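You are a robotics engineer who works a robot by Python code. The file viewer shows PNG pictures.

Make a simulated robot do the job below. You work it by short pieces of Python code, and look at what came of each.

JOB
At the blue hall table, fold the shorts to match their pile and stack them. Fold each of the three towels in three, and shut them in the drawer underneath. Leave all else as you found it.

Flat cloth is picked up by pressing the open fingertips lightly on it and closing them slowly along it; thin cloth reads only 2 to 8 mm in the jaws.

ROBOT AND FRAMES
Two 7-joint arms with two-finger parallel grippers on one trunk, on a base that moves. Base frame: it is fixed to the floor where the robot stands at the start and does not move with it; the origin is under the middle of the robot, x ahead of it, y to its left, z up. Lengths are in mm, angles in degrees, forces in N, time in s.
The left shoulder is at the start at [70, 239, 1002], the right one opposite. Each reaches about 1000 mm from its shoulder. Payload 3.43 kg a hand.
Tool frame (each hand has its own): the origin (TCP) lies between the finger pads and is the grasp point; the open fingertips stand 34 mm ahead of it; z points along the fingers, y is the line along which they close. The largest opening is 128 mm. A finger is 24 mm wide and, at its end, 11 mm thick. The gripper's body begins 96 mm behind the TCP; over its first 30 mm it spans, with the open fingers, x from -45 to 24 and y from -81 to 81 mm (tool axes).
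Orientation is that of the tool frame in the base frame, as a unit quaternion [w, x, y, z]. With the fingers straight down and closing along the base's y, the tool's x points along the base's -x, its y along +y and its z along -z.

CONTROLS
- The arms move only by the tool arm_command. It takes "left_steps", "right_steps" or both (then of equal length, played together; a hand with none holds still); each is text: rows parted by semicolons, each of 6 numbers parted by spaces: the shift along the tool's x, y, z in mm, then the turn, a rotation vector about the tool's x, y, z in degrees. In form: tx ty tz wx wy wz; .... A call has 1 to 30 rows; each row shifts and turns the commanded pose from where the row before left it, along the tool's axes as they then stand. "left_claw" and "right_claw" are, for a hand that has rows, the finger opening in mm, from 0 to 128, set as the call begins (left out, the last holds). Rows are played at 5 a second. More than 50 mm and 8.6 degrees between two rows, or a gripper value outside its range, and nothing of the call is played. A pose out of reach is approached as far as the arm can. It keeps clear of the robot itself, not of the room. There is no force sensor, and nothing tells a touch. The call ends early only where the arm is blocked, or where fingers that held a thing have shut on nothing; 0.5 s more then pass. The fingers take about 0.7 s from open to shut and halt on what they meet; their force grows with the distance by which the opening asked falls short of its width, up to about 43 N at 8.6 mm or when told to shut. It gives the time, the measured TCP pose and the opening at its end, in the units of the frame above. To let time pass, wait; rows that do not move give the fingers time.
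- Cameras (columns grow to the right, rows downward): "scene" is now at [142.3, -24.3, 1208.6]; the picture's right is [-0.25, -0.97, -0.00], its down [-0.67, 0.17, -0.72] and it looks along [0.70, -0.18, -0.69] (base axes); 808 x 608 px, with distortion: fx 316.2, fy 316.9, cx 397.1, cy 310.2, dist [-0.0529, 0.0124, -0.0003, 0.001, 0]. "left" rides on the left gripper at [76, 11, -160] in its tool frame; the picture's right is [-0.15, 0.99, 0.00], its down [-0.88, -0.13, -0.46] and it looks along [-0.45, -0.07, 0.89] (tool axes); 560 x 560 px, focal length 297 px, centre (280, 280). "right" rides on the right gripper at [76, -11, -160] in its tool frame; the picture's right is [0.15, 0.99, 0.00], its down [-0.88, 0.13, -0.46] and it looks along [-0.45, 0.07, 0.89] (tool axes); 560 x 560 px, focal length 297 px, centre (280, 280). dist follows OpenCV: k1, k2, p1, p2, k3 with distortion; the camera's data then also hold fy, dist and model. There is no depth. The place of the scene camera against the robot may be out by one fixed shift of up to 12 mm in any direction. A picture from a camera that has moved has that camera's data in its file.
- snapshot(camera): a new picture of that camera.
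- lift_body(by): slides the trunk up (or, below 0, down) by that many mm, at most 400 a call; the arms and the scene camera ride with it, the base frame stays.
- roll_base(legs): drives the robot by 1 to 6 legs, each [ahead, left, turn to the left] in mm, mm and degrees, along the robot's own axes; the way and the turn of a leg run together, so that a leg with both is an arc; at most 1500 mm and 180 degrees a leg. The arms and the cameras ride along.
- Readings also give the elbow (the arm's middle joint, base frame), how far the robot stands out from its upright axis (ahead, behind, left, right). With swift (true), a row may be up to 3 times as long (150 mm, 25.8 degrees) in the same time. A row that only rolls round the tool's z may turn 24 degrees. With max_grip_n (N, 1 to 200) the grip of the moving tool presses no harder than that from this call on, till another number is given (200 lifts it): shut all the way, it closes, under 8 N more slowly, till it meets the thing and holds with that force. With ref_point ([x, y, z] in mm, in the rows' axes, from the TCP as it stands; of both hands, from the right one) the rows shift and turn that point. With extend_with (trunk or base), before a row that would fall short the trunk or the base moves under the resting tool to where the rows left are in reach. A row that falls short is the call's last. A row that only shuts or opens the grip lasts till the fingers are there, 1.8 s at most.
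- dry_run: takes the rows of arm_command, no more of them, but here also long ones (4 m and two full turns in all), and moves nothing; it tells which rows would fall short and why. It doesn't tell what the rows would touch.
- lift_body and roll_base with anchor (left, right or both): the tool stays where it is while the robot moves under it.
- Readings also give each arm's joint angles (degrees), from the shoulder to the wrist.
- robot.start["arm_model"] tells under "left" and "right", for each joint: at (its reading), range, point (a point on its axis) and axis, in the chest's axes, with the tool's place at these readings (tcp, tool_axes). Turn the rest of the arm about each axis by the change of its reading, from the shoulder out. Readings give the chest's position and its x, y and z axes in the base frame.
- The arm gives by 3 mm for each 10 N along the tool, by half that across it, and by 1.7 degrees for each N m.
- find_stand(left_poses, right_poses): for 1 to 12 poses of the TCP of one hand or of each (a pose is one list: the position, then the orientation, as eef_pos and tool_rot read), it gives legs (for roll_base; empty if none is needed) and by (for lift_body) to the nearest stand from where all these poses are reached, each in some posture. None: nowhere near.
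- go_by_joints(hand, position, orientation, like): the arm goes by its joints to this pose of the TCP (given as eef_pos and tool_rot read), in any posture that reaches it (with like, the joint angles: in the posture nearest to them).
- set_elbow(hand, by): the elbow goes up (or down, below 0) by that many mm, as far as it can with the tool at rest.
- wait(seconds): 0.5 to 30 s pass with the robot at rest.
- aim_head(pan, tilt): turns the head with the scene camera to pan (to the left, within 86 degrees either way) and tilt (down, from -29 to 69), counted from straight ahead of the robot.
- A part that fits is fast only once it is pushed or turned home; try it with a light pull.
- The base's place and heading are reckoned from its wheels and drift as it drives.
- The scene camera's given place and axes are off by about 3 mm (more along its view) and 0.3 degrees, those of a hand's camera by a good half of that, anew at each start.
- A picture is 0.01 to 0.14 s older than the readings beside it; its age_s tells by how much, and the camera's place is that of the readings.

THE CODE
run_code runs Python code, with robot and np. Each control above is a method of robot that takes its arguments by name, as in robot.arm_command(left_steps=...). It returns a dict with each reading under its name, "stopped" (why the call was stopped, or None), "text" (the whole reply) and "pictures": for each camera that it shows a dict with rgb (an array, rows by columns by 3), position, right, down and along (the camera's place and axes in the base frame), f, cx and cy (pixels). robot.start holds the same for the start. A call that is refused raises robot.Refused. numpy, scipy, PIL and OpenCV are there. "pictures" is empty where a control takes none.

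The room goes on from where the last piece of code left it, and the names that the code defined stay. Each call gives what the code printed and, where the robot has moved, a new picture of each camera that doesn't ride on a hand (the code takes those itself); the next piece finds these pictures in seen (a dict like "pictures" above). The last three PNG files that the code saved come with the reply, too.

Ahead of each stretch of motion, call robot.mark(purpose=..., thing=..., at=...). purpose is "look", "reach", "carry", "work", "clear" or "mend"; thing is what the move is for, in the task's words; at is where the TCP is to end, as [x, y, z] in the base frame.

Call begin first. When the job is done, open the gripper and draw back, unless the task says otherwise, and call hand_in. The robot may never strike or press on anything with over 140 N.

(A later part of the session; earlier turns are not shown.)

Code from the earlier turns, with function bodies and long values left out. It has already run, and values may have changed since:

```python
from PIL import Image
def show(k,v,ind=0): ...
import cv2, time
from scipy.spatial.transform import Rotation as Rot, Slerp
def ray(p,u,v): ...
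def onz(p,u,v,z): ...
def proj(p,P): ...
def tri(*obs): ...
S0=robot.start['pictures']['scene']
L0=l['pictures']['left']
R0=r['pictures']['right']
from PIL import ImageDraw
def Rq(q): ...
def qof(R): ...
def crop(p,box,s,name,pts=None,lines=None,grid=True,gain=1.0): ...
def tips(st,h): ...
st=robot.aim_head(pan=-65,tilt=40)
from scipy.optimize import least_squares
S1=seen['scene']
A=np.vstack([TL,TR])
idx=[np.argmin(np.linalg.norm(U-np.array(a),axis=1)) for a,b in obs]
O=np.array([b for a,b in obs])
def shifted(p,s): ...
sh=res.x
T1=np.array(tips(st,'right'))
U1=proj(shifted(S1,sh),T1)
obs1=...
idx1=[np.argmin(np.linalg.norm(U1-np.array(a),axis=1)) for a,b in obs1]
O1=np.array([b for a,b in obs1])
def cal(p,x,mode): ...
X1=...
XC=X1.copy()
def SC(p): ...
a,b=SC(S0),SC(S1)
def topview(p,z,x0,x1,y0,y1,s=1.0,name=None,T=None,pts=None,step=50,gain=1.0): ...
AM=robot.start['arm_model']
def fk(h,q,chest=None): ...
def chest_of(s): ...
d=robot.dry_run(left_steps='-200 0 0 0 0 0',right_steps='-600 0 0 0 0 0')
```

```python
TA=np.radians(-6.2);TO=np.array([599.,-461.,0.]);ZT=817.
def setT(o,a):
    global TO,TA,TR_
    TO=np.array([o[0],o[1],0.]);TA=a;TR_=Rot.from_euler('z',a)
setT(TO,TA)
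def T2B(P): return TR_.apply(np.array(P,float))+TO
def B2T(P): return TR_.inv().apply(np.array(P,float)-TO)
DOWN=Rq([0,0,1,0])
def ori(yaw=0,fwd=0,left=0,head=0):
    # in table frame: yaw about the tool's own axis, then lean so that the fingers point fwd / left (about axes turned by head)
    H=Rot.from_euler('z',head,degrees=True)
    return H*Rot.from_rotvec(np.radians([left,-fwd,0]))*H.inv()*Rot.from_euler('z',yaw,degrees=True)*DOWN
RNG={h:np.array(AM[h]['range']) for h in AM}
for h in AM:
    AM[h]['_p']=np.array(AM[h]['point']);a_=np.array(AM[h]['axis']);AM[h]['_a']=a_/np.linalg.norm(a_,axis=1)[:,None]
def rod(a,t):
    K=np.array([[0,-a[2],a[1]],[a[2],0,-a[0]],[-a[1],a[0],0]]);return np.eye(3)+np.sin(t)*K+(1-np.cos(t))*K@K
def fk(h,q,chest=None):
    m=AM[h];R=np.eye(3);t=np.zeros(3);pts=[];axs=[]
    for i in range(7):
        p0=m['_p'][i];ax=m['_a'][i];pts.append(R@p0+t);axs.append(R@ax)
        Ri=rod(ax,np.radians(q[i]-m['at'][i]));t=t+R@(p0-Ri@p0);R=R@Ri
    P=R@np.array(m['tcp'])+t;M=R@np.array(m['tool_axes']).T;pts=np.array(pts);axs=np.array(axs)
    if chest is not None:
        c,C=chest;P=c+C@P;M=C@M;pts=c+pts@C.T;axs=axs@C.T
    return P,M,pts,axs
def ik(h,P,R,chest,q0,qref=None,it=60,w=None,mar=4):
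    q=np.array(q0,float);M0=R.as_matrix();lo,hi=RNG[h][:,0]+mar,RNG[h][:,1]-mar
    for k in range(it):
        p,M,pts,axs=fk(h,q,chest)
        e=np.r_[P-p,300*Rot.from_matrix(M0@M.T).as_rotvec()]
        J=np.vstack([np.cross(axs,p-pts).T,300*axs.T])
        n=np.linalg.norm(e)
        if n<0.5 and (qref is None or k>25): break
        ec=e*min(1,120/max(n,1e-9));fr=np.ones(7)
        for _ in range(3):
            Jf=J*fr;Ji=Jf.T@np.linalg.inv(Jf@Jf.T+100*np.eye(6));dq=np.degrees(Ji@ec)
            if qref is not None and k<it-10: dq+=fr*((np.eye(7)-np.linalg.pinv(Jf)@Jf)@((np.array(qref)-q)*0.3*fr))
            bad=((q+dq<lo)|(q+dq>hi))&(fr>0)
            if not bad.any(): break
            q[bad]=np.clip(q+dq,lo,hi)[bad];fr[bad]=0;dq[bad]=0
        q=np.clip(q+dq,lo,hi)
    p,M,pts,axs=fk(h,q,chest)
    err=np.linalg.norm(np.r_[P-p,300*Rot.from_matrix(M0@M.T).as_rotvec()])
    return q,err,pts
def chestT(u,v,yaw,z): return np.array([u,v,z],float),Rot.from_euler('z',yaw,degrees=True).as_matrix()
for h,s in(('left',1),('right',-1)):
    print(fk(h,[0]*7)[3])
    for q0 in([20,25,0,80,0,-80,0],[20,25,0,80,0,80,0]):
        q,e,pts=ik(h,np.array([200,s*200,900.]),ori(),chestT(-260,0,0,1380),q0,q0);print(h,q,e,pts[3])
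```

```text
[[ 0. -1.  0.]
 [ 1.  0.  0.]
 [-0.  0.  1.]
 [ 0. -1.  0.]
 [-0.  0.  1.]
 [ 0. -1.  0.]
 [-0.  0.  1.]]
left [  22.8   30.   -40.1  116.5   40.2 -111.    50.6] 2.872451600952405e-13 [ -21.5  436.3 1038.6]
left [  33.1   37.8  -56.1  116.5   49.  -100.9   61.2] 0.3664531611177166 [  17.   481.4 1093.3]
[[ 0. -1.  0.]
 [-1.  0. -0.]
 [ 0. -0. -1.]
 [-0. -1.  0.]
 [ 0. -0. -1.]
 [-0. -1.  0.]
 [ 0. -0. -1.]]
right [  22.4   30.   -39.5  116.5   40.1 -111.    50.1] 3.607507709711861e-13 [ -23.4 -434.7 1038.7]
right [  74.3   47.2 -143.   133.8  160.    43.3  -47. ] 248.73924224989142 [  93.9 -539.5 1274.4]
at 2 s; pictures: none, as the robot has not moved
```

```python
import itertools
E_=np.array([33.8,0,-428.3]);F_=np.array([-31.5,0,-336.7]);M0_=np.diag([-1.,1,-1])
SHO={'left':np.array([66.9,240.4,0.3]),'right':np.array([66.9,-238.4,0.9])}
_q4=np.radians(np.linspace(12,150,277));_d4=np.array([np.linalg.norm(E_+rod([0,-1,0],t)@F_) for t in _q4])
PSI=np.radians(np.arange(-40,181,5.))
def aik(h,P,R,chest,psi=PSI):
    # psi: 0 elbow down, 90 out, 180 up
    c,C=chest;s=1 if h=='left' else -1
    M=C.T@R.as_matrix();W=C.T@(np.array(P)-c)-236*M[:,2];S=SHO[h];d=np.linalg.norm(W-S)
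    if d>_d4[0] or d<_d4[-1]: return None
    q4=np.interp(-d,-_d4,_q4);R4=rod([0,-1,0],q4);w=E_+R4@F_
    a1=w/np.linalg.norm(w);a2=E_-a1*(E_@a1);a2/=np.linalg.norm(a2);A=np.array([a1,a2,np.cross(a1,a2)]).T
    b1=(W-S)/d;ref=np.array([-0.3,0,-1]);dn=ref-b1*(ref@b1);dn/=np.linalg.norm(dn);out=s*np.cross(b1,dn)
    b2=np.cos(psi)[:,None]*dn+np.sin(psi)[:,None]*out;B=np.stack([np.tile(b1,(len(psi),1)),b2,np.cross(b1,b2)],2)
    Ru=B@A.T;e=Rot.from_matrix(Ru).as_euler('YXZ',degrees=True)
    e2=np.stack([e[:,0]+180,180-e[:,1],e[:,2]+180],1);e2=(e2+180)%360-180
    Rw=np.transpose(Ru@R4,(0,2,1))@(M@M0_.T);g=Rot.from_matrix(Rw).as_euler('ZYZ',degrees=True)
    g2=np.stack([g[:,0]+180,-g[:,1],g[:,2]+180],1);g2=(g2+180)%360-180
    Q=[]
    for ee in(e,e2):
        for gg in(g,g2):
            Q.append(np.stack([-ee[:,0],s*ee[:,1],s*ee[:,2],np.full(len(psi),np.degrees(q4)),s*gg[:,0],-gg[:,1],s*gg[:,2]],1))
    Q=np.array(Q);mar=np.minimum(Q-RNG[h][:,0],RNG[h][:,1]-Q).min(2)
    El=c+(S+Ru@E_)@C.T
    return dict(Q=Q,mar=mar,E=El,W=c+C@W,S=c+C@S,P=np.array(P,float),R=R,psi=np.degrees(psi))
def spheres(S,E,W,P,R):
    pts=[S+(E-S)*t for t in(0.25,.5,.75)]+[E]+[E+(W-E)*t for t in(.25,.5,.75)]+[W]
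    rad=[70,65,65,75,55,55,50,58]
    loc=np.array([[0,0,-170],[-10,45,-112],[-10,-45,-112],[76,0,-165],[0,0,-40],[0,0,10]]);rad+=[45,42,42,30,30,22]
    return np.vstack([pts,P+R.apply(loc)]),np.array(rad,float)
def boxd(X,lo,hi): 
    D=np.maximum(np.array(lo)-X,X-np.array(hi));return np.linalg.norm(np.maximum(D,0),axis=1)+np.minimum(D.max(1),0)
VL,VR,UB=548,-725,665
def roomclr(X,r):
    d=np.minimum.reduce([boxd(X,[-150,VL,0],[900,VL+125,3000]),X[:,1]-VR,UB-X[:,0]])-r
    t=np.minimum(boxd(X[:8],[0,-530,780],[660,530,ZT+30]),boxd(X[:8],[-1500,-730,780],[-240,-325,900]))-r[:8]
    return min(d.min(),t.min())
def bodyclr(X,r,chest):
    c,C=chest;Y=(X[2:]-c)@C
    return (np.minimum(boxd(Y,[-100,-140,-900],[140,140,80]),np.linalg.norm(Y-[60,0,200],axis=1)-110)-r[2:]).min()
def options(h,P,R,chest,br=0,psis=(0,110)):
    a=aik(h,P,R,chest)
    if a is None: return []
    o=[]
    for i in range(0,len(PSI),2):
        if not psis[0]<=a['psi'][i]<=psis[1]: continue
        m=a['mar'][br,i]
        if m<2: continue
        X,r=spheres(a['S'],a['E'][i],a['W'],a['P'],R)
        o.append((min(m*4,roomclr(X,r),bodyclr(X,r,chest)+20),a['psi'][i],a['Q'][br,i],X,r))
    return o
def pairscore(PL,RL,PR,RR,chest,full=False):
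    A=options('left',PL,RL,chest);B=options('right',PR,RR,chest);best=(-999,)
    for a in A:
        for b in B:
            if min(a[0],b[0])<best[0]: continue
            d=(np.linalg.norm(a[3][:,None]-b[3][None],axis=2)-a[4][:,None]-b[4][None]).min()
            sc=min(a[0],b[0],d)
            if sc>best[0]: best=(sc,a[1],b[1],a[2],b[2],a[3][3],b[3][3],d)
    return best if full else best[0]
a=aik('left',np.array([200,200,900.]),ori(),chestT(-260,0,0,1380));print(a['Q'][:,14],a['E'][14],fk('left',a['Q'][0,14],chestT(-260,0,0,1380))[0])
a=aik('right',np.array([200,-200,900.]),ori(),chestT(-260,0,0,1380));print(a['Q'][:,14],a['E'][14],fk('right',a['Q'][0,14],chestT(-260,0,0,1380))[0])
keys=[(([465,-50,850],ori(0,30,-10)),([55,70,850],ori(0,10,0))),
      (([465,-205,960],ori(0,35,0)),([55,-205,1020],ori(0,25,0))),
      (([465,-365,860],ori(0,35,0)),([55,-480,860],ori(0,10,10)))]
t0=time.time();out=[]
for u0,v0,yaw,z in itertools.product((-240,-290,-340),(-100,-30,40,110),(0,-10,-20,-30),(1250,1350,1450)):
    ch=chestT(u0,v0,yaw,z);sc=[pairscore(k[0][0],k[0][1],k[1][0],k[1][1],ch) for k in keys]
    out.append((min(sc),u0,v0,yaw,z,np.array(sc)))
out.sort(key=lambda x:-x[0]);print(time.time()-t0)
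for o in out[:15]:print(o)
```

```text
[[  15.2   19.4  -25.6  116.5   27.6 -119.6   36.1]
 [  15.2   19.4  -25.6  116.5 -152.4  119.6 -143.9]
 [-164.8  160.6  154.4  116.5   27.6 -119.6   36.1]
 [-164.8  160.6  154.4  116.5 -152.4  119.6 -143.9]] [-56.2 368.9 993.9] [201.1 200.4 900.3]
[[  15.1   19.5  -25.4  116.4   27.6 -119.5   35.9]
 [  15.1   19.5  -25.4  116.4 -152.4  119.5 -144.1]
 [-164.9  160.5  154.6  116.4   27.6 -119.5   35.9]
 [-164.9  160.5  154.6  116.4 -152.4  119.5 -144.1]] [ -57.1 -368.   994.5] [ 201.2 -201.   900.1]
0.9360387325286865
(np.float64(21.621843392797587), -240, -30, -30, 1450, array([29.7, 21.6, 70.5]))
(np.float64(17.43119758533976), -240, -100, -20, 1450, array([22.3, 17.4, 65.2]))
(np.float64(16.26272125987066), -290, -30, -30, 1350, array([25.5, 16.3, 59.4]))
(np.float64(8.27247793326326), -340, -100, -20, 1350, array([ 8.3, 36.7, 25.1]))
(np.float64(-18.211077487567565), -240, -100, -30, 1450, array([-18.2,  35.4,  93.9]))
(-999, -240, -100, 0, 1250, array([  43., -999., -999.]))
(-999, -240, -100, 0, 1350, array([  49.6, -999. , -999. ]))
(-999, -240, -100, 0, 1450, array([  49.6, -999. , -999. ]))
(-999, -240, -100, -10, 1250, array([  19.7, -999. ,  -11.8]))
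(-999, -240, -100, -10, 1350, array([  36.7, -999. ,   26.5]))
(-999, -240, -100, -10, 1450, array([  42.4, -999. , -999. ]))
(-999, -240, -100, -20, 1250, array([-999. , -999. ,  -22.3]))
(-999, -240, -100, -20, 1350, array([  17.3, -999. ,   29.4]))
(-999, -240, -100, -30, 1250, array([-999. , -999. ,  -27.9]))
(-999, -240, -100, -30, 1350, array([-999. , -999. ,   39.8]))
at 2 s; pictures: none, as the robot has not moved
```

```python
ST=st
def upd(s,quiet=False):
    global ST
    ST=s
    if not quiet: rep()
    return s
def rep():
    s=ST
    print('t',s['t'],'stopped:',s['stopped'],'| base',B2T([*s['robot x, y, heading'][:2],0])[:2],round(s['robot x, y, heading'][2]-np.degrees(TA),1),'chest z',s['chest position'][2],'out',s['stands out'])
    for h in('left','right'):
        print('  ',h,'tcpT',B2T(s[h+'_eef_pos']),'gap',s[h+'_finger_gap'],'elbT',B2T(s[h+'_elbow']),'q',np.array(s[h+'_joint angles']))
robot.mark(purpose='reach',thing='the shorts on the blue table',at=[400,230,1030])
upd(robot.lift_body(by=400))
for h,P,R in(('left',[400,230,1030],ori(0,30)),('right',[380,-200,1030],ori(0,30))):
    a=aik(h,P,R,chest_of(ST));i=list(a['psi'].round()).index(35);print(a['Q'][0,i],a['E'][i])
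    robot.mark(purpose='reach',thing='the shorts on the blue table',at=P)
    upd(robot.go_by_joints(hand=h,position=P,orientation=qof(R),like=[float(x) for x in a['Q'][0,i]]))
upd(robot.aim_head(pan=-32,tilt=48),True)
```

```text
t 7.0 stopped: None | base [-644.9  395.6] 6.3 chest z 1401.4 out [520.0, 300.0, 450.0, 690.0]
   left tcpT [-214.8  494.1 1330.6] gap 128.0 elbT [-254.3  831.4 1567. ] q [114.2  25.3 -89.6 121.  114.3 -88.1  95.4]
   right tcpT [-150.3   48.7 1308.2] gap 128.0 elbT [-395.8 -180.8 1608. ] q [ -22.5  121.2   28.2  122.   -64.2   77.  -137.3]
Traceback (most recent call last):
  File "code10", line 16, in <module>
    a=aik(h,P,R,chest_of(ST));i=list(a['psi'].round()).index(35);print(a['Q'][0,i],a['E'][i])
                                     ~^^^^^^^
TypeError: 'NoneType' object is not subscriptable
at 7 s; pictures: scene
```

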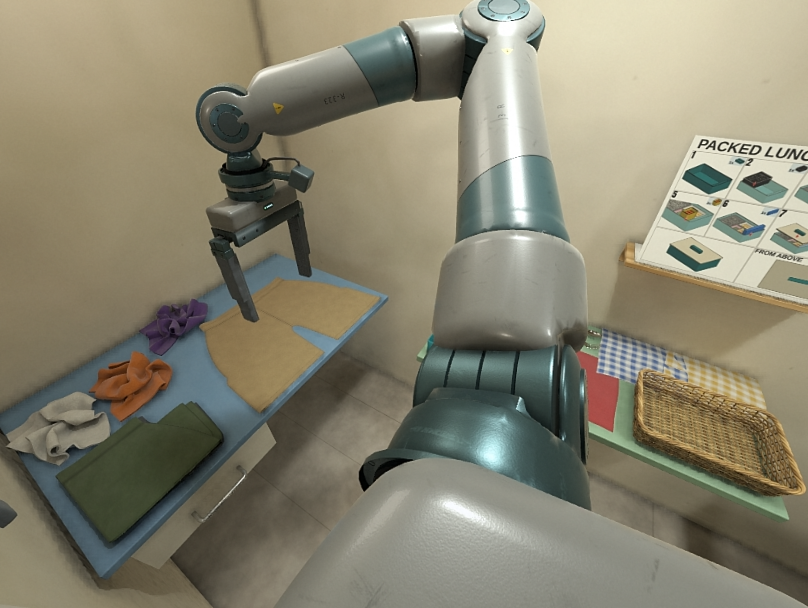

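```python
S2=SC(seen['scene'])
crop(S2,(180,230,440,430),5.5,'a.png');crop(S2,(0,340,290,600),4.5,'b.png')
```

```text
at 7 s; pictures: a.png, b.png
```

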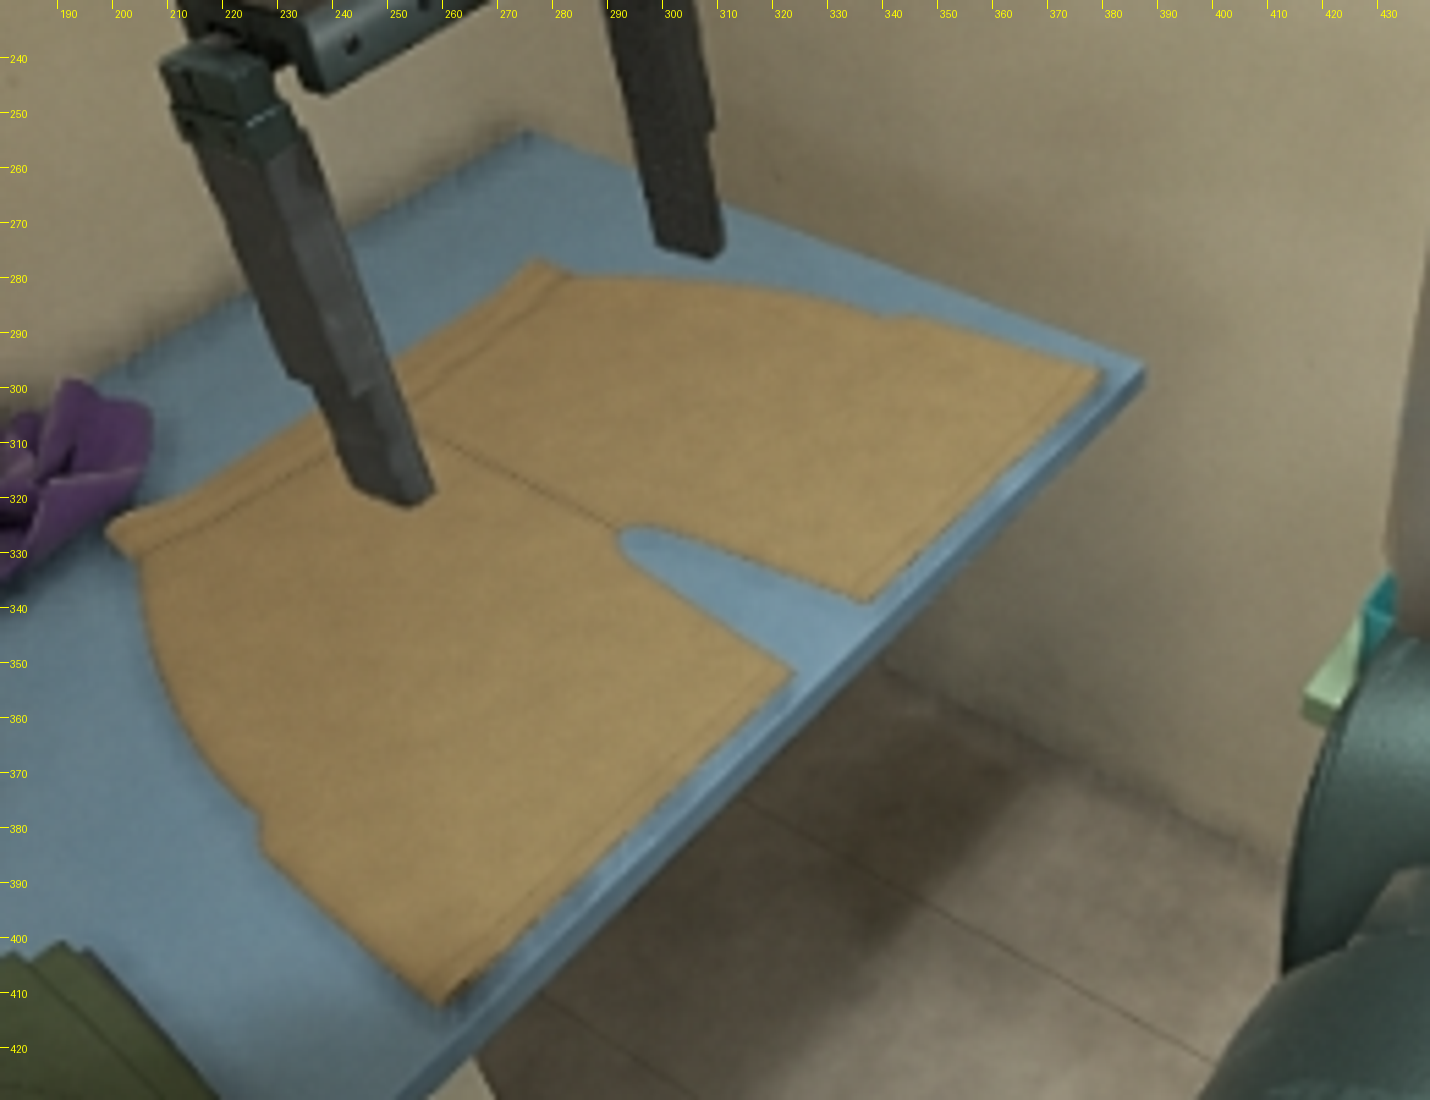

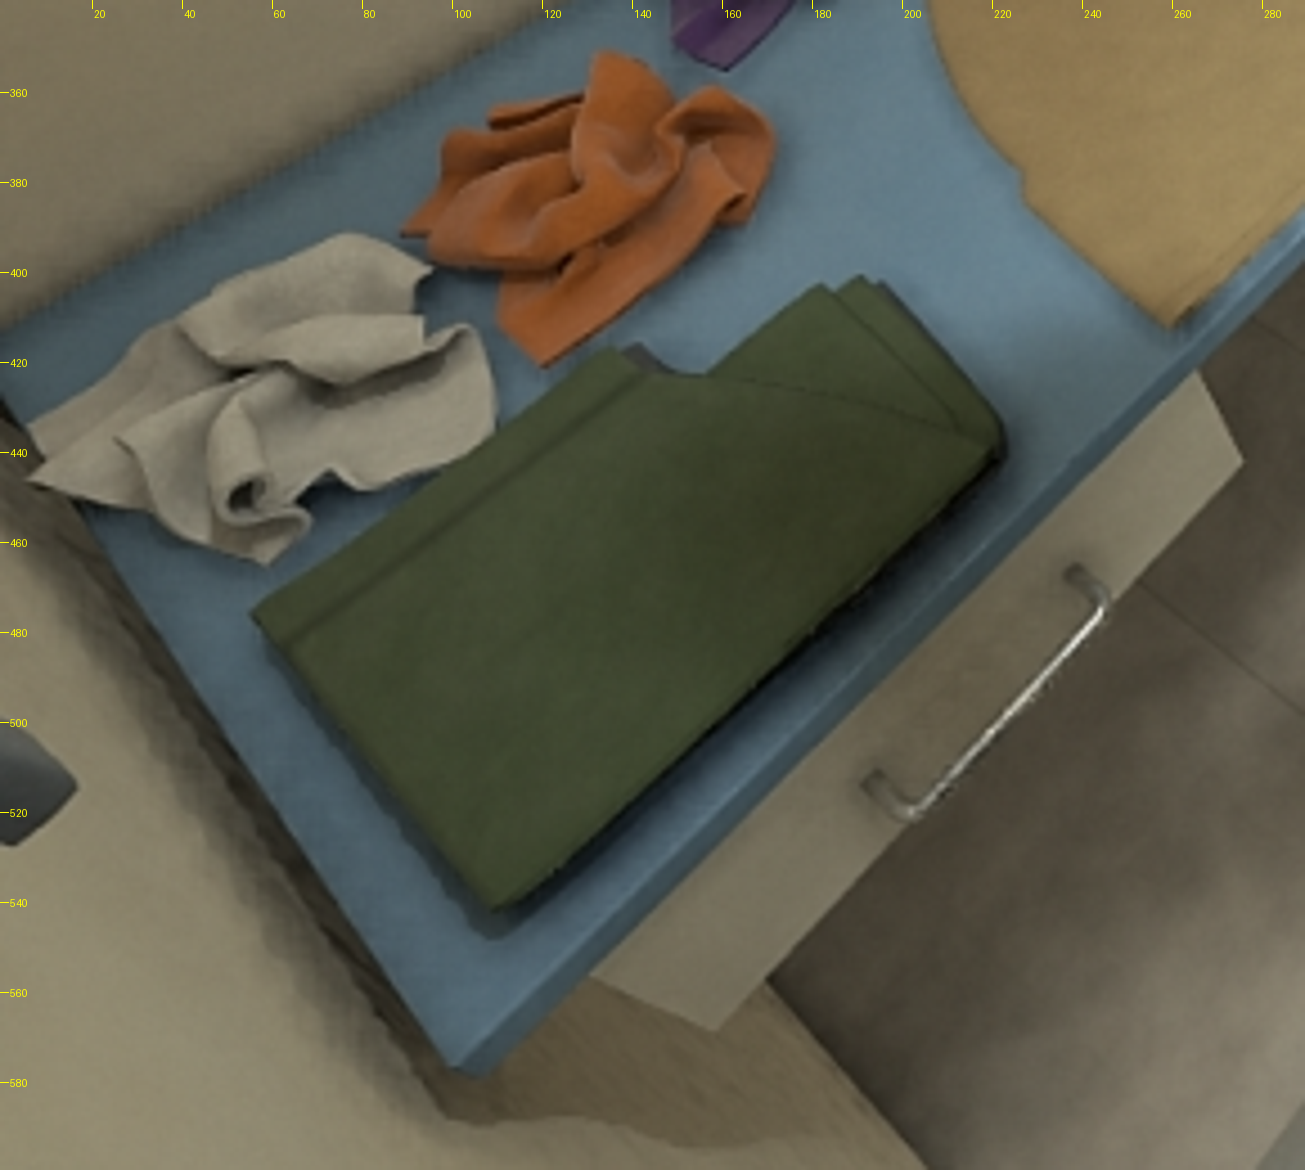

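```python
a,b,c=SC(S0),SC(S1),S2
def TT(n,*o):
    P,e=tri(*o);print(n,'B',P,'T',B2T(P),e);return P
TT('FR',(a,736.3,245),(b,386.3,202.3),(c,387.6,296))
TT('FL',(a,286.5,282),(c,100.3,576))
TT('BR',(a,585,155),(c,275.5,253))
TT('hemL',(a,487.7,259),(b,205,304),(c,259.3,412.5))
TT('hemLi',(a,599.5,250),(c,324,351.7))
TT('hemRi',(b,321,236),(c,337.3,339))
TT('hemR',(a,723,239.5),(b,376.5,201.5),(c,379.8,297))
TT('waistL',(a,472,172),(b,146.5,225.5),(c,198.7,326.3))
TT('waistR',(a,577,169.5),(c,277,276.5))
TT('pile waistL',(a,310,205.5),(c,55.5,475.5))
TT('pile waistR',(a,383,201),(b,32,306),(c,135,416.5))
TT('pile hem1',(a,422,211),(b,101,292.5),(c,182,402.5))
TT('pile hem2',(b,114,290.7),(c,190.7,400.5))
TT('pile FL',(a,308.5,260),(c,109,541))
TT('drawerLR',(a,476.7,314),(b,234,358.5),(c,275.7,442),(L0,68,331),(R0,281,306))
TT('drawerLL',(a,321.5,329.3),(b,34,513),(c,158,568.3),(L0,280,325))
TT('handle L',(a,374,316),(b,105,441.5),(c,202.5,520))
TT('handle R',(a,432,309.5),(b,181.5,386),(c,245,474))
TT('handle base L',(a,370.5,306),(b,95.5,433),(c,194,513))
TT('shelf',(a,769.5,329),(b,423.5,242.5),(c,416.5,357))
_=topview(c,822,-60,720,-600,600,1.2,'a.png',T=T2B)
```

```text
FR B [  564.8 -1031.3   796.5] T [  27.6 -570.7  796.5] [1.1, 1.4, 0.3]
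FL B [681.3  61.1 798. ] T [ 25.5 528.  798. ] [1.3, 1.3]
BR B [ 1241.9 -1108.6   798.4] T [ 709.1 -574.3  798.4] [0.1, 0.1]
hemL B [ 653.  -371.8  801.2] T [ 44.   94.5 801.2] [1.8, 1.8, 0.5]
hemLi B [ 621.1 -649.8  801.4] T [  42.3 -185.3  801.4] [0.4, 0.4]
hemRi B [ 612.  -720.7  802.6] T [  41.  -256.8  802.6] [0.4, 0.4]
hemR B [ 584.3 -999.3  806.8] T [  43.5 -536.7  806.8] [1.9, 1.5, 0.8]
waistL B [1106.5 -541.2  817.3] T [513.2 -25.  817.3] [1.8, 1.4, 0.4]
waistR B [1070.1 -929.5  812.2] T [ 518.9 -414.9  812.2] [0.1, 0.1]
pile waistL B [961.   -7.1 828.1] T [310.9 490.4 828.1] [1.6, 1.6]
pile waistR B [ 946.5 -199.   822.8] T [317.1 298.  822.8] [2.5, 2.0, 1.6]
pile hem1 B [ 870.2 -289.1  819.1] T [251.  200.2 819.1] [1.5, 1.3, 0.9]
pile hem2 B [ 856.7 -307.1  814.7] T [239.5 180.8 814.7] [0.3, 0.3]
pile FL B [703.   11.8 828.8] T [ 52.3 481.3 828.8] [0.7, 0.7]
drawerLR B [ 636.4 -367.5  647.5] T [ 27.1  97.  647.5] [1.4, 1.2, 2.2, 2.1, 2.2]
drawerLL B [684.8  17.2 639.6] T [ 33.7 484.7 639.6] [1.8, 0.9, 1.1, 2.0]
handle L B [ 628.9 -104.8  710.9] T [ -8.8 357.3 710.9] [1.2, 2.3, 1.4]
handle R B [ 621.3 -240.   703.2] T [ -1.7 222.1 703.2] [1.6, 0.9, 0.8]
handle base L B [ 664.3 -105.6  707.8] T [ 26.5 360.3 707.8] [0.9, 1.3, 2.1]
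shelf B [ 315.7 -737.4  832. ] T [-251.8 -305.4  832. ] [8.6, 8.5, 0.1]
at 7 s; pictures: a.png
```

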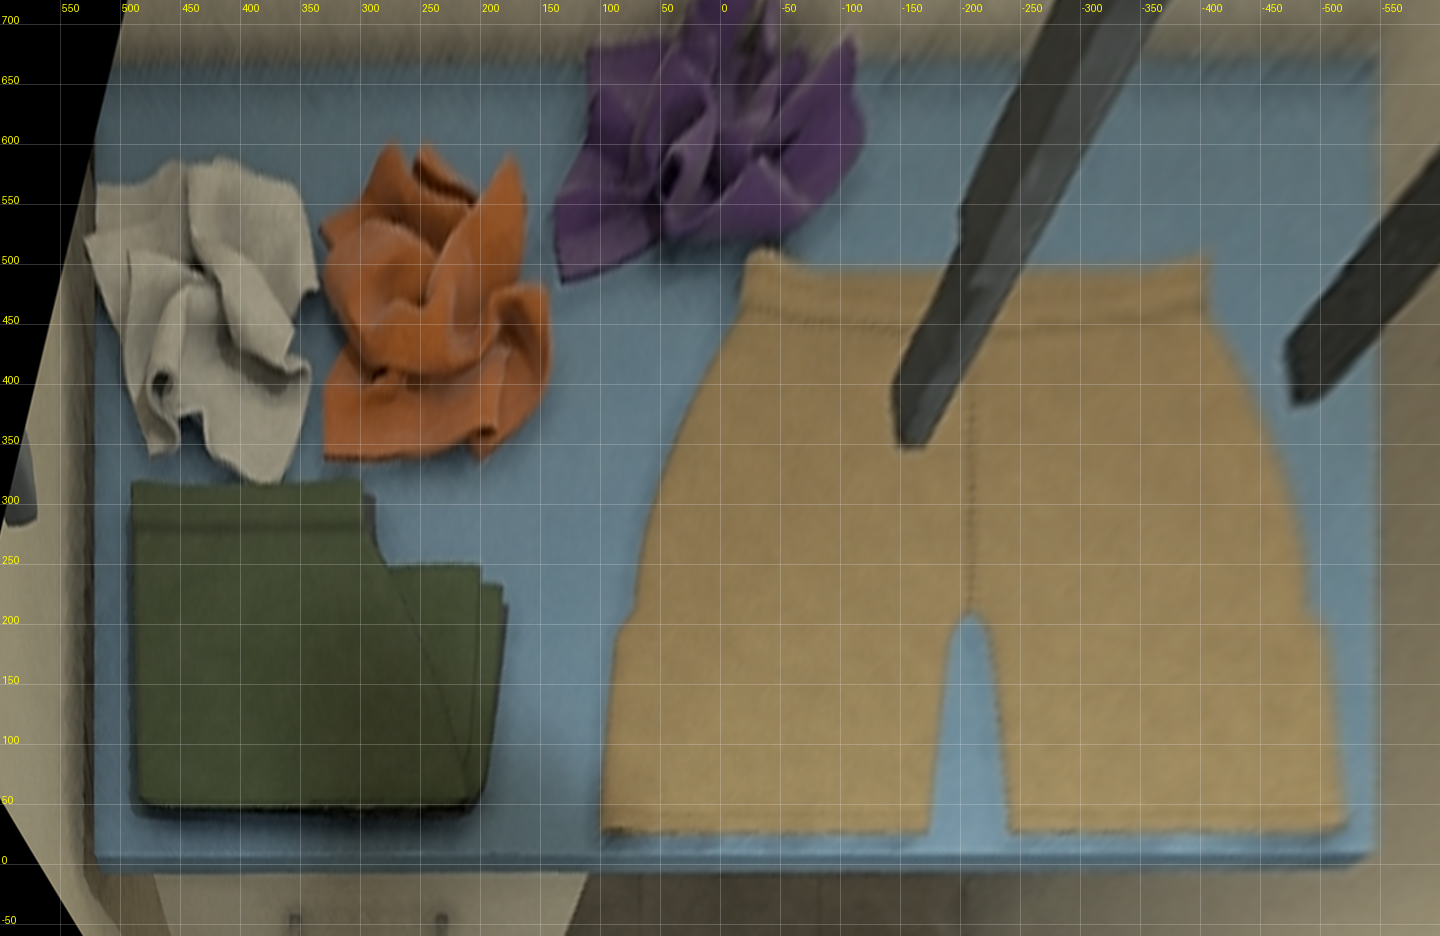

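```python
setT([623.,-485.],np.radians(-6.1));ZT=798.
VL,VR,UB=568,-705,690
def roomclr(X,r):
    d=np.minimum.reduce([boxd(X,[-180,VL,0],[900,VL+127,3000]),X[:,1]-VR,UB-X[:,0],boxd(X,[-1500,-730,1050],[-600,-600,1600])])-r
    t=np.minimum(boxd(X[:8],[0,-550,770],[680,550,ZT+30]),boxd(X[:8],[-1500,-730,780],[-270,-290,900]))-r[:8]
    return min(d.min(),t.min())
def chestTnow():
    c,C=chest_of(ST);return B2T(c),TR_.inv().as_matrix()@C
def armsph(h,q,ch):
    P,M,pts,_=fk(h,q,ch);return spheres(pts[1],pts[3],pts[5],P,Rot.from_matrix(M))
def sweep(h,q0,q1,ch):
    for t in np.linspace(0,1,7):
        X,r=armsph(h,np.array(q0)*(1-t)+np.array(q1)*t,ch);print('  ',round(t,2),'clr',round(roomclr(X,r)),round(bodyclr(X,r,ch)),'elb',X[3],'tip',X[-1])
print(B2T([504,95,0]),B2T([527,232,0]),B2T([476,-1179,0]),B2T([-370,-1105,0]),B2T([1225,-1293,0]))
print('basket',B2T(onz(c,640,372,930)),B2T(onz(c,640,432,930)),'shelf edge',[B2T(onz(c,u,v,815)) for u,v in[(416.5,357),(590,430),(788,515)]])
print('poster ledge',tri((b,708,80),(c,627,243)))
ch=chestTnow()
a_=aik('right',[480,-230,985],Rot.from_euler('z',0)*ori(0,25),chest_of(ST));qR=a_['Q'][0,15];print(a_['psi'][15],qR)
sweep('right',ST['right_joint angles'],qR,ch)
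c_,C_=chest_of(ST);a_=aik('left',[490,200,985],ori(0,25),chest_of(ST));qL=a_['Q'][0,15];print(qL)
sweep('left',ST['left_joint angles'],qL,ch)
ch2=(B2T(c_+[-90,-330,0]),ch[1]);sweep('left',ST['left_joint angles'],qL,ch2);sweep('right',qR,qR,ch2)
```

```text
[-180.   564.1    0. ] [-171.6  702.7    0. ] [ -72.4 -705.7    0. ] [-921.5 -722.     0. ] [ 684.5 -739.5    0. ]
basket [-876.2 -474.7  930. ] [-877.  -267.8  930. ] shelf edge [array([-272.1, -297.5,  815. ]), array([-806. , -308.2,  815. ]), array([-1226.8,  -310.9,   815. ])]
poster ledge (array([ -185.6, -1128.8,  1173.5]), [0.4, 0.4])
35.0 [   9.3   26.9  -24.   133.8   17.3 -106.6   36.9]
   0.0 clr 401 310 elb [-420.6 -159.  1608. ] tip [-179.6   71.2 1300.9]
   0.17 clr 332 306 elb [-465.1 -215.5 1511.9] tip [-150.   155.7 1300.5]
   0.33 clr 302 345 elb [-496.9 -237.5 1399.4] tip [ -85.6  161.7 1351.8]
   0.5 clr 312 342 elb [-511.8 -222.8 1282.2] tip [ -24.5   89.8 1342.3]
   0.67 clr 222 305 elb [-508.9 -172.6 1173. ] tip [  -5.1   42.2 1224.1]
   0.83 clr 196 246 elb [-490.8  -91.3 1083.7] tip [ -51.9  102.5 1066.4]
   1.0 clr 249 170 elb [-463.5   13.9 1023.7] tip [-163.9  238.1  976.5]
[  12.6   24.6  -28.6  132.    15.4 -107.9   39.3]
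   0.0 clr 17 177 elb [-277.9  852.9 1566.4] tip [-243.7  516.8 1322.1]
   0.17 clr -10 204 elb [-246.6  855.8 1458.5] tip [-211.7  493.7 1267.9]
   0.33 clr -21 220 elb [-246.8  856.4 1345.8] tip [-183.1  477.2 1219.6]
   0.5 clr -33 231 elb [-278.6  854.4 1237.5] tip [-158.   480.5 1171.9]
   0.67 clr -51 203 elb [-339.7  850.1 1142.3] tip [-142.8  513.2 1116.2]
   0.83 clr -36 174 elb [-425.5  843.8 1068.2] tip [-151.4  577.6 1048.7]
   1.0 clr -2 159 elb [-529.1  836.3 1021.4] tip [-199.8  667.9  976.6]
   0.0 clr 86 177 elb [-332.4  515.2 1566.4] tip [-298.2  179.2 1322.1]
   0.17 clr 56 204 elb [-301.   518.1 1458.5] tip [-266.1  156.  1267.9]
   0.33 clr 56 220 elb [-301.2  518.7 1345.8] tip [-237.6  139.5 1219.6]
   0.5 clr 86 231 elb [-333.   516.7 1237.5] tip [-212.5  142.8 1171.9]
   0.67 clr 146 203 elb [-394.1  512.4 1142.3] tip [-197.3  175.5 1116.2]
   0.83 clr 224 174 elb [-479.9  506.1 1068.2] tip [-205.8  239.9 1048.7]
   1.0 clr 190 159 elb [-583.5  498.6 1021.4] tip [-254.3  330.2  976.6]
   0.0 clr 49 170 elb [-517.9 -323.8 1023.7] tip [-218.3  -99.6  976.5]
   0.17 clr 49 170 elb [-517.9 -323.8 1023.7] tip [-218.3  -99.6  976.5]
   0.33 clr 49 170 elb [-517.9 -323.8 1023.7] tip [-218.3  -99.6  976.5]
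   0.5 clr 49 170 elb [-517.9 -323.8 1023.7] tip [-218.3  -99.6  976.5]
   0.67 clr 49 170 elb [-517.9 -323.8 1023.7] tip [-218.3  -99.6  976.5]
   0.83 clr 49 170 elb [-517.9 -323.8 1023.7] tip [-218.3  -99.6  976.5]
   1.0 clr 49 170 elb [-517.9 -323.8 1023.7] tip [-218.3  -99.6  976.5]
at 7 s; pictures: none, as the robot has not moved
```

```python
def gojoints(h,PB,RB,psi,br=0):
    a=aik(h,PB,RB,chest_of(ST),np.radians([psi]));q=a['Q'][br,0]
    return upd(robot.go_by_joints(hand=h,position=[float(x) for x in PB],orientation=qof(RB),like=[float(x) for x in q]))
P=[520,-230,990];robot.mark(purpose='reach',thing='the shorts on the blue table',at=P)
gojoints('right',P,ori(0,25),35)
robot.mark(purpose='reach',thing='the blue hall table',at=[410,-550,990])
upd(robot.roll_base(legs=[[-110,-320,0]]))
upd(robot.aim_head(pan=-10,tilt=48),True)
```

```text
t 13.3 stopped: None | base [-670.6  418. ] 6.2 chest z 1401.7 out [540.0, 300.0, 450.0, 500.0]
   left tcpT [-240.1  516.3 1331.9] gap 128.0 elbT [-279.1  852.2 1568. ] q [114.3  25.2 -89.6 120.8 114.4 -88.1  95.3]
   right tcpT [-129.7  242.1  990.2] gap 128.0 elbT [-432.9   23.1 1031. ] q [  14.2   26.1  -24.1  128.8   19.3 -106.3   35.6]
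t 16.4 stopped: None | base [-747.7   79.9] 6.2 chest z 1401.7 out [550.0, 300.0, 460.0, 500.0]
   left tcpT [-318.1  180.  1331.8] gap 128.0 elbT [-358.8  515.8 1568. ] q [114.3  25.2 -89.6 120.8 114.4 -88.1  95.3]
   right tcpT [-206.7  -93.6  990.1] gap 128.0 elbT [-509.5 -313.9 1031. ] q [  14.3   26.   -24.2  128.7   19.3 -106.3   35.6]
at 18 s; pictures: scene
```

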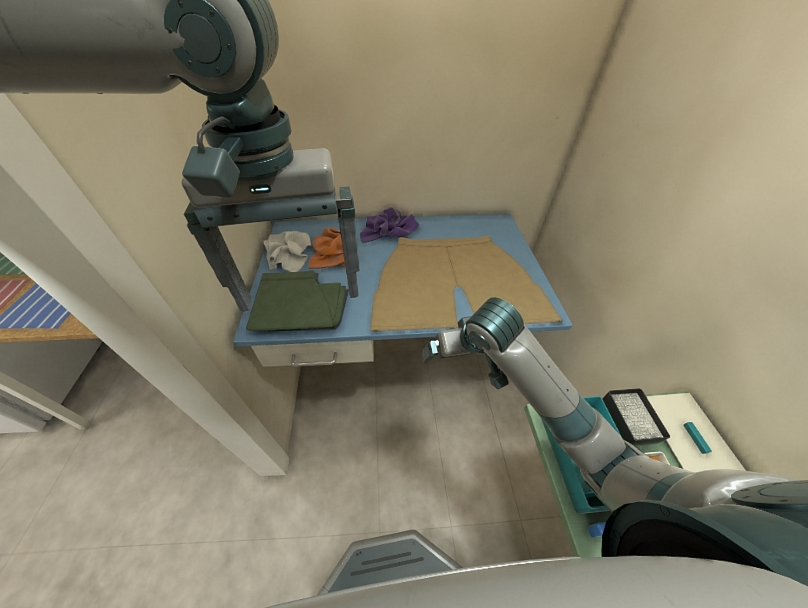

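```python
S3=SC(seen['scene'])
c_,C_=chest_of(ST);P=[float(c_[0]+520),float(c_[1]+200),990.]
a_=aik('left',P,ori(0,25),chest_of(ST),np.radians([35]));sweep('left',ST['left_joint angles'],a_['Q'][0,0],chestTnow())
robot.mark(purpose='reach',thing='the shorts on the blue table',at=P)
gojoints('left',P,ori(0,25),35)
S4=SC(robot.snapshot(camera='scene')['pictures']['scene'])
_=topview(S4,ZT,-60,720,-600,600,1.2,'a.png',T=T2B,pts=[(0,550),(0,-550),(680,550),(680,-550)])
crop(S4,(480,370,760,608),4,'b.png')
```

```text
0.0 clr 110 177 elb [-357.2  516.4 1567.2] tip [-321.5  180.2 1323.3]
   0.17 clr 79 207 elb [-326.   518.5 1464.2] tip [-284.7  156.  1274.7]
   0.33 clr 77 229 elb [-323.5  518.2 1356.3] tip [-250.6  139.7 1230.6]
   0.5 clr 103 233 elb [-350.1  515.7 1251.4] tip [-219.4  144.  1185. ]
   0.67 clr 156 207 elb [-404.3  510.9 1157.3] tip [-198.   177.7 1129.4]
   0.83 clr 223 177 elb [-482.1  504.3 1081.1] tip [-200.5  242.6 1059.5]
   1.0 clr 182 156 elb [-578.2  496.3 1028.9] tip [-243.2  333.   981.6]
t 24.1 stopped: None | base [-747.7   80. ] 6.2 chest z 1402.2 out [550.0, 300.0, 480.0, 500.0]
   left tcpT [-248.3  332.1  989.4] gap 128.0 elbT [-581.8  494.  1028. ] q [  16.6   23.4  -28.5  127.3   16.8 -107.3   38. ]
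   right tcpT [-206.9  -93.6  990.2] gap 128.0 elbT [-509.6 -312.9 1031. ] q [  14.3   26.   -24.2  128.6   19.2 -106.2   35.6]
at 24 s; pictures: scene, a.png, b.png
```

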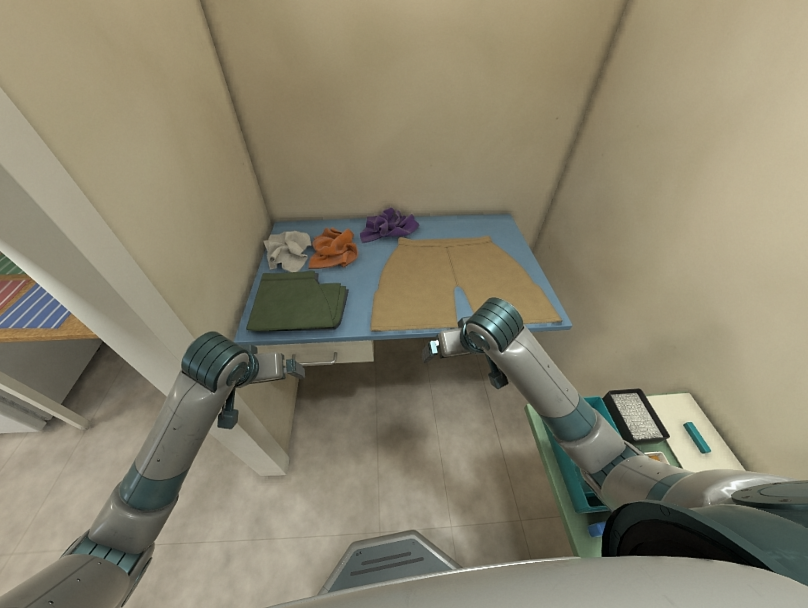

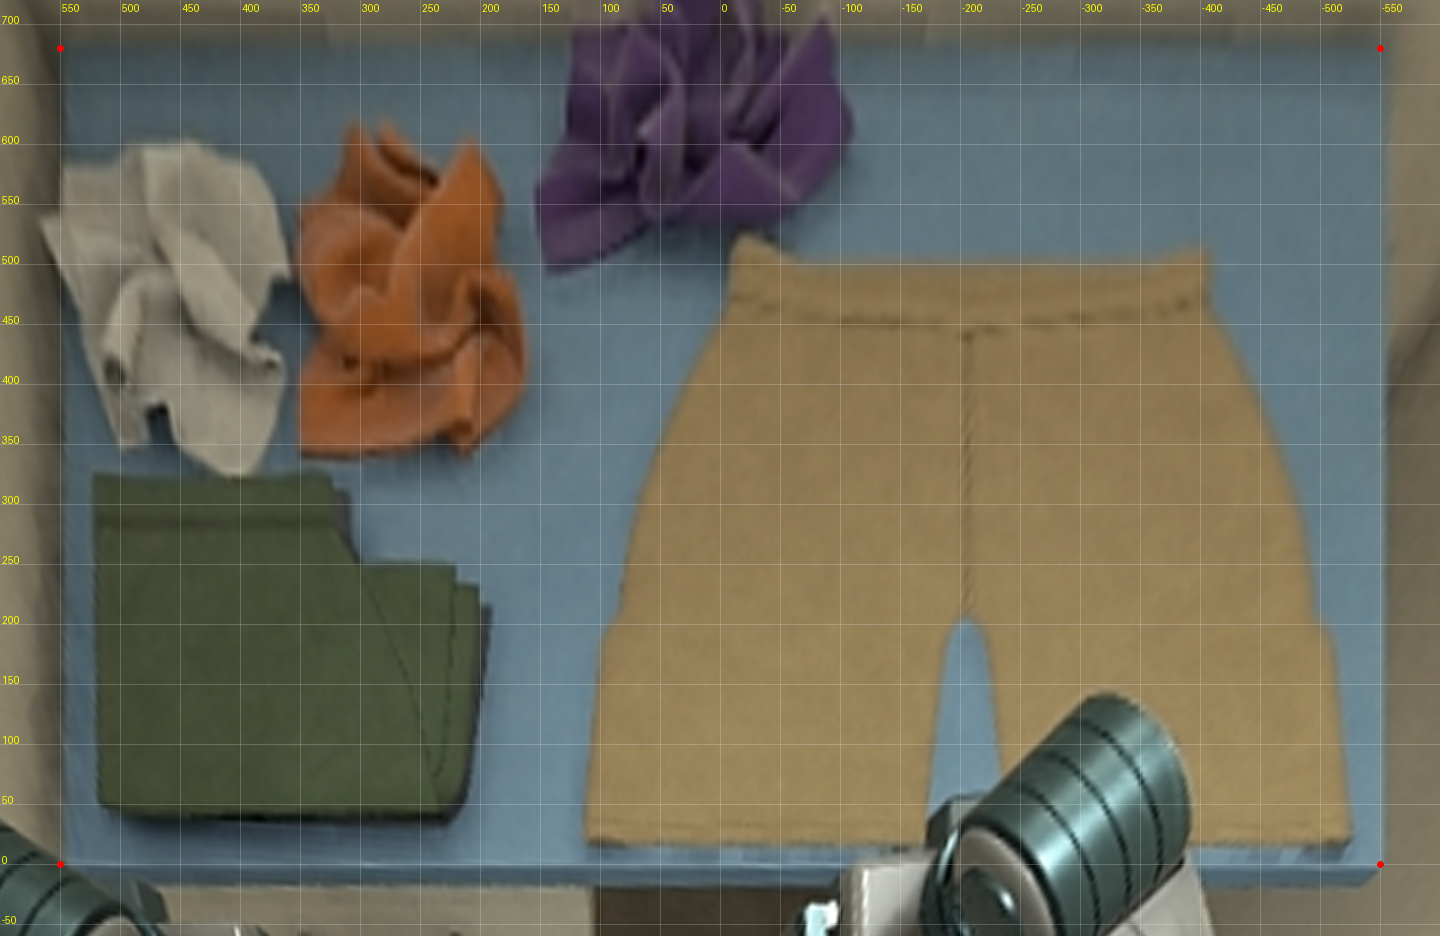

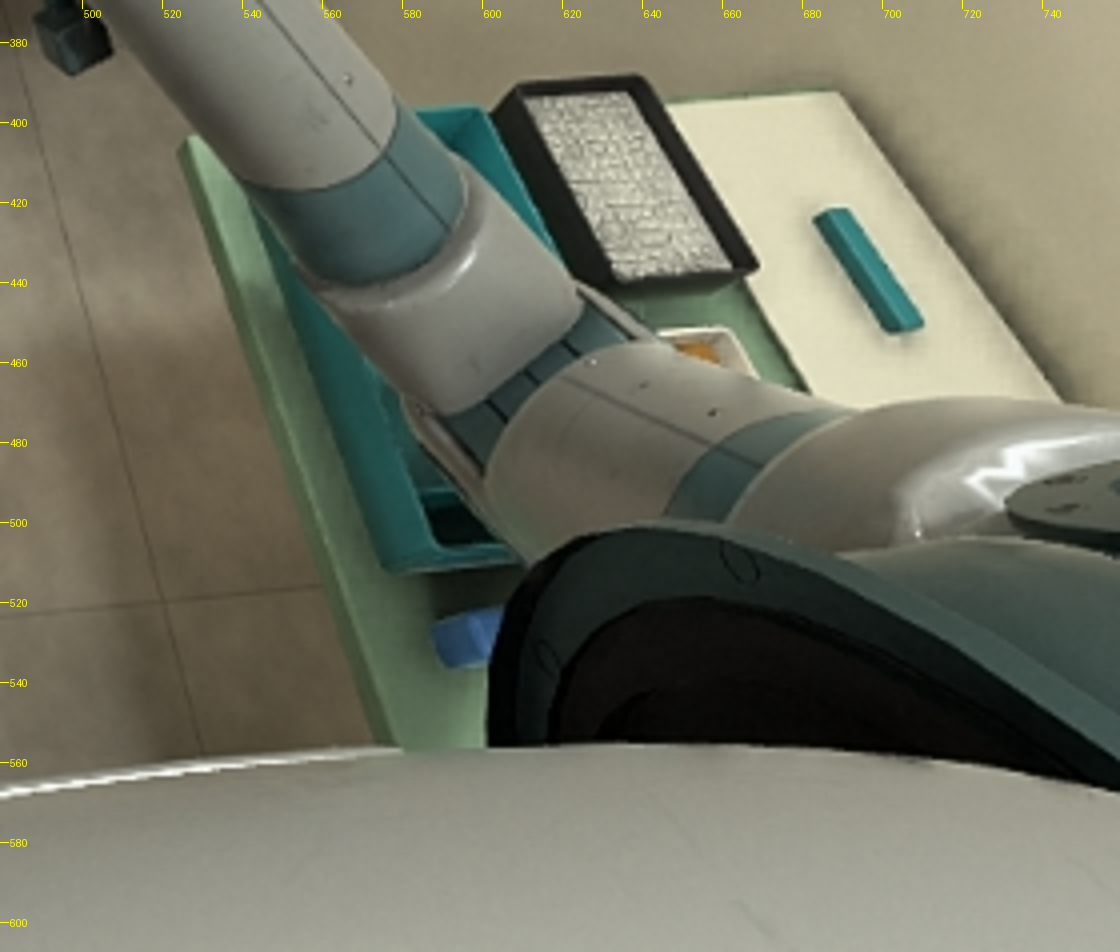

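```python
def mk(fL,fR,lL,lR,apexR=150):
    z=ZT+34
    return [(([462,-25,z],ori(0,fL,0)),([58,92,z],ori(0,fR,0))),
      (([462,-205,z+120],ori(0,fL+5,lL/2)),([58,-205,z+apexR],ori(0,fR+10,lR/2))),
      (([462,-385,z+10],ori(0,fL+10,lL)),([58,-500,z+10],ori(0,fR,lR)))]
t0=time.time();out=[]
for u0,v0,yaw,z in itertools.product((-230,-270,-310,-350),(-110,-70,-30,10,50),(-10,-20,-30,-40),(1300,1350,1400,1450)):
  for fL,fR in((20,0),(20,15),(30,0),(30,15)):
    keys=mk(fL,fR,0,25);ch=chestT(u0,v0,yaw,z);sc=[]
    for k in keys:
        sc.append(pairscore(k[0][0],k[0][1],k[1][0],k[1][1],ch))
        if sc[-1]<0:break
    out.append((min(sc),u0,v0,yaw,z,fL,fR,np.array(sc)))
out.sort(key=lambda x:-x[0]);print(time.time()-t0)
for o in out[:25]:print(o)
o=out[0]
for k in mk(o[5],o[6],0,25): print(pairscore(k[0][0],k[0][1],k[1][0],k[1][1],chestT(*o[1:5]),True))
```

```text
7.370299577713013
(np.float64(26.80771604915887), -310, 50, -40, 1300, 30, 15, array([26.8, 58.8, 48.4]))
(np.float64(26.32853000089966), -270, 10, -30, 1300, 20, 0, array([26.3, 35. , 47.3]))
(np.float64(26.32853000089966), -270, 10, -30, 1300, 30, 0, array([26.3, 35. , 47.3]))
(np.float64(25.937486752176014), -270, 50, -40, 1350, 30, 0, array([25.9, 78.4, 47.3]))
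(np.float64(25.679929781344327), -270, -30, -30, 1400, 30, 15, array([25.7, 33.2, 48.4]))
(np.float64(22.618336661554693), -230, -30, -30, 1400, 20, 0, array([22.6, 36.6, 47.3]))
(np.float64(22.618336661554693), -230, -30, -30, 1400, 30, 0, array([22.6, 36.6, 47.3]))
(np.float64(21.30094424641318), -230, 10, -40, 1400, 20, 0, array([21.3, 62.8, 47.3]))
(np.float64(21.30094424641318), -230, 10, -40, 1400, 30, 0, array([21.3, 62.8, 47.3]))
(np.float64(20.584286666598018), -230, 10, -30, 1350, 20, 0, array([27.1, 20.6, 47.3]))
(np.float64(20.584286666598018), -230, 10, -30, 1350, 30, 0, array([27.1, 20.6, 47.3]))
(np.float64(20.071800568809877), -270, 50, -40, 1300, 20, 0, array([20.1, 68.1, 47.3]))
(np.float64(20.071800568809877), -270, 50, -40, 1300, 30, 0, array([20.1, 68.1, 47.3]))
(np.float64(18.792677333955226), -270, 10, -40, 1400, 20, 15, array([18.8, 58.1, 48.4]))
(np.float64(18.792677333955226), -270, 10, -40, 1400, 30, 15, array([18.8, 58.1, 48.4]))
(np.float64(18.46521482542626), -230, -30, -30, 1350, 20, 0, array([18.5, 20.1, 47.3]))
(np.float64(18.46521482542626), -230, -30, -30, 1350, 30, 0, array([18.5, 20.1, 47.3]))
(np.float64(18.44483986454344), -230, 50, -40, 1300, 20, 0, array([18.4, 41. , 47.3]))
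(np.float64(18.44483986454344), -230, 50, -40, 1300, 30, 0, array([18.4, 41. , 47.3]))
(np.float64(18.44483986454344), -230, 50, -40, 1350, 20, 0, array([18.4, 52. , 47.3]))
(np.float64(18.44483986454344), -230, 50, -40, 1350, 30, 0, array([18.4, 52. , 47.3]))
(np.float64(18.44483986454344), -230, 50, -40, 1400, 30, 0, array([18.4, 67.1, 47.3]))
(np.float64(18.37059452749142), -270, 50, -40, 1300, 20, 15, array([18.4, 32.4, 48.4]))
(np.float64(18.37059452749142), -270, 50, -40, 1300, 30, 15, array([18.4, 32.4, 48.4]))
(np.float64(18.37059452749142), -270, 50, -40, 1350, 30, 15, array([18.4, 45.4, 48.4]))
(np.float64(26.80771604915887), np.float64(40.0), np.float64(50.0), array([ 22.2,  33.7, -21.2,  96.2,  13.3, -89.3,  58.6]), array([  29.4,  -16.3,  -89.3,  100.3,   18.2, -106. ,   58.4]), array([169.4, 258.2, 975.9]), array([-162.6, -185.6,  951.2]), np.float64(35.082043767875405))
(np.float64(58.78654257849257), np.float64(0.0), np.float64(59.99999999999999), array([ 37.7,  -2. ,  -1.5,  86.4, -23.5, -96.1,  33.8]), array([ 47.2,  20.2, -62.2, 129.3,  50.4, -94.6,  47.7]), array([106.4,  -6.7, 982.4]), array([-249.2, -469. , 1032.6]), np.float64(104.36635912300994))
(np.float64(48.4121696037588), np.float64(20.0), np.float64(50.0), array([ 57.9,  -9.2, -23.2,  23.9, -22.7, -63.1,  69.9]), array([ 42.2,  29.7, -41.7,  77. ,  74.1, -86.7, -12.3]), array([ 128.9, -111.2, 1103.3]), array([-324.5, -500.7, 1034. ]), np.float64(205.33083101877094))
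at 24 s; pictures: none, as the robot has not moved
```

```python
def baseT():
    b=ST['robot x, y, heading'];p=B2T([b[0],b[1],0]);return p[0],p[1],b[2]-np.degrees(TA)
def leg_to(u,v,yaw,frm=None):
    u0,v0,y0=frm or baseT();d=Rot.from_euler('z',-y0,degrees=True).apply([u-u0,v-v0,0])[:2];th=np.radians(yaw-y0)
    V=np.eye(2) if abs(th)<1e-4 else np.array([[np.sin(th),-(1-np.cos(th))],[1-np.cos(th),np.sin(th)]])/th
    a=np.linalg.solve(V,d);return [round(float(a[0]),1),round(float(a[1]),1),round(float(yaw-y0),2)]
def legcheck(leg):
    u0,v0,y0=baseT();z=ST['chest position'][2]
    for t in np.linspace(0,1,7):
        th=np.radians(leg[2])*t+1e-9;V=np.array([[np.sin(th),-(1-np.cos(th))],[1-np.cos(th),np.sin(th)]])/th
        d=Rot.from_euler('z',y0,degrees=True).apply([*(V@np.array(leg[:2])*t),0]);ch=chestT(u0+d[0],v0+d[1],y0+leg[2]*t,z)
        print('  ',ch[0][:2],[round(roomclr(*armsph(h,ST[h+'_joint angles'],ch))) for h in('left','right')])
leg=leg_to(-265,-20,-30);print(leg);legcheck(leg)
robot.mark(purpose='reach',thing='the shorts on the blue table',at=[float(x) for x in T2B([285,-107,990])])
upd(robot.roll_base(legs=[leg]))
upd(robot.aim_head(pan=15,tilt=62),True)
```

```text
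[501.3, 1.7, -36.2]
   [-747.7   80. ] [183, 57]
   [-664.4   84.9] [195, 57]
   [-580.9   81. ] [115, 57]
   [-498.4   68.4] [83, 57]
   [-417.6   47.2] [134, 57]
   [-339.5   17.6] [125, 57]
   [-265.  -20.] [125, 57]
t 27.8 stopped: None | base [-257.8  -19.3] -29.1 chest z 1402.2 out [550.0, 300.0, 480.0, 500.0]
   left tcpT [ 298.8 -103.8  989.3] gap 128.0 elbT [ 119.2  220.9 1028. ] q [  16.6   23.4  -28.4  127.3   16.9 -107.4   38. ]
   right tcpT [  87.3 -475.8  989.8] gap 128.0 elbT [-287.6 -480.3 1031. ] q [  14.3   26.   -24.2  128.5   19.2 -106.2   35.5]
at 29 s; pictures: scene
```

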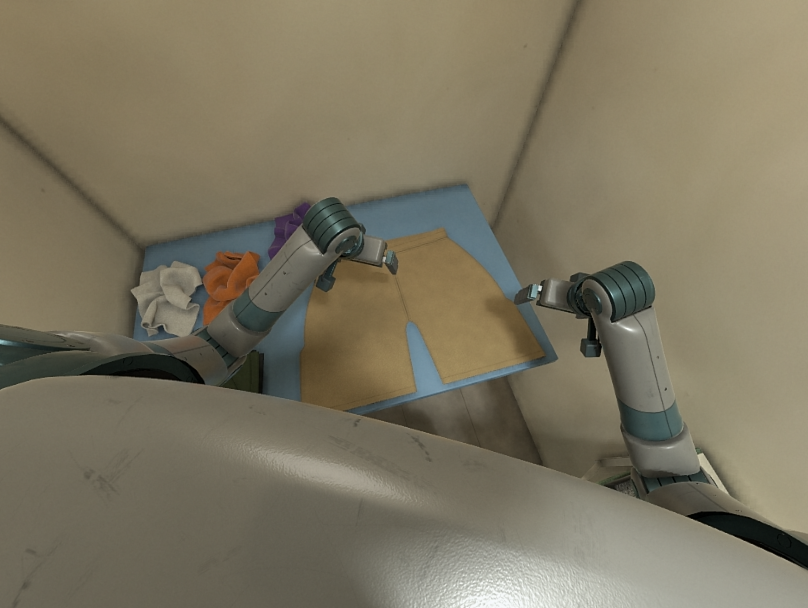

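```python
def snap(cam):
    p=robot.snapshot(camera=cam)['pictures'][cam]
    return SC(p) if cam=='scene' else p
def tv(p,name='a.png',box=(-60,720,-600,600),s=1.2,z=None,pts=None,step=50,gain=1.0):
    topview(p,ZT if z is None else z,*box,s,name,T=T2B,pts=[(0,550),(0,-550),(680,550),(680,-550)] if pts is None else pts,step=step,gain=gain)
S5=SC(seen['scene']);tv(S5)
HL=snap('left');HR=snap('right')
def tipsT(h): return tips(ST,h)
crop(HL,(0,0,560,560),1.6,'b.png',pts=tipsT('left'));crop(HR,(0,0,560,560),1.6,'c.png',pts=tipsT('right'),lines=[T2B([[0,550,ZT],[0,-550,ZT],[680,-550,ZT]])])
```

```text
at 29 s; pictures: a.png, b.png, c.png
```

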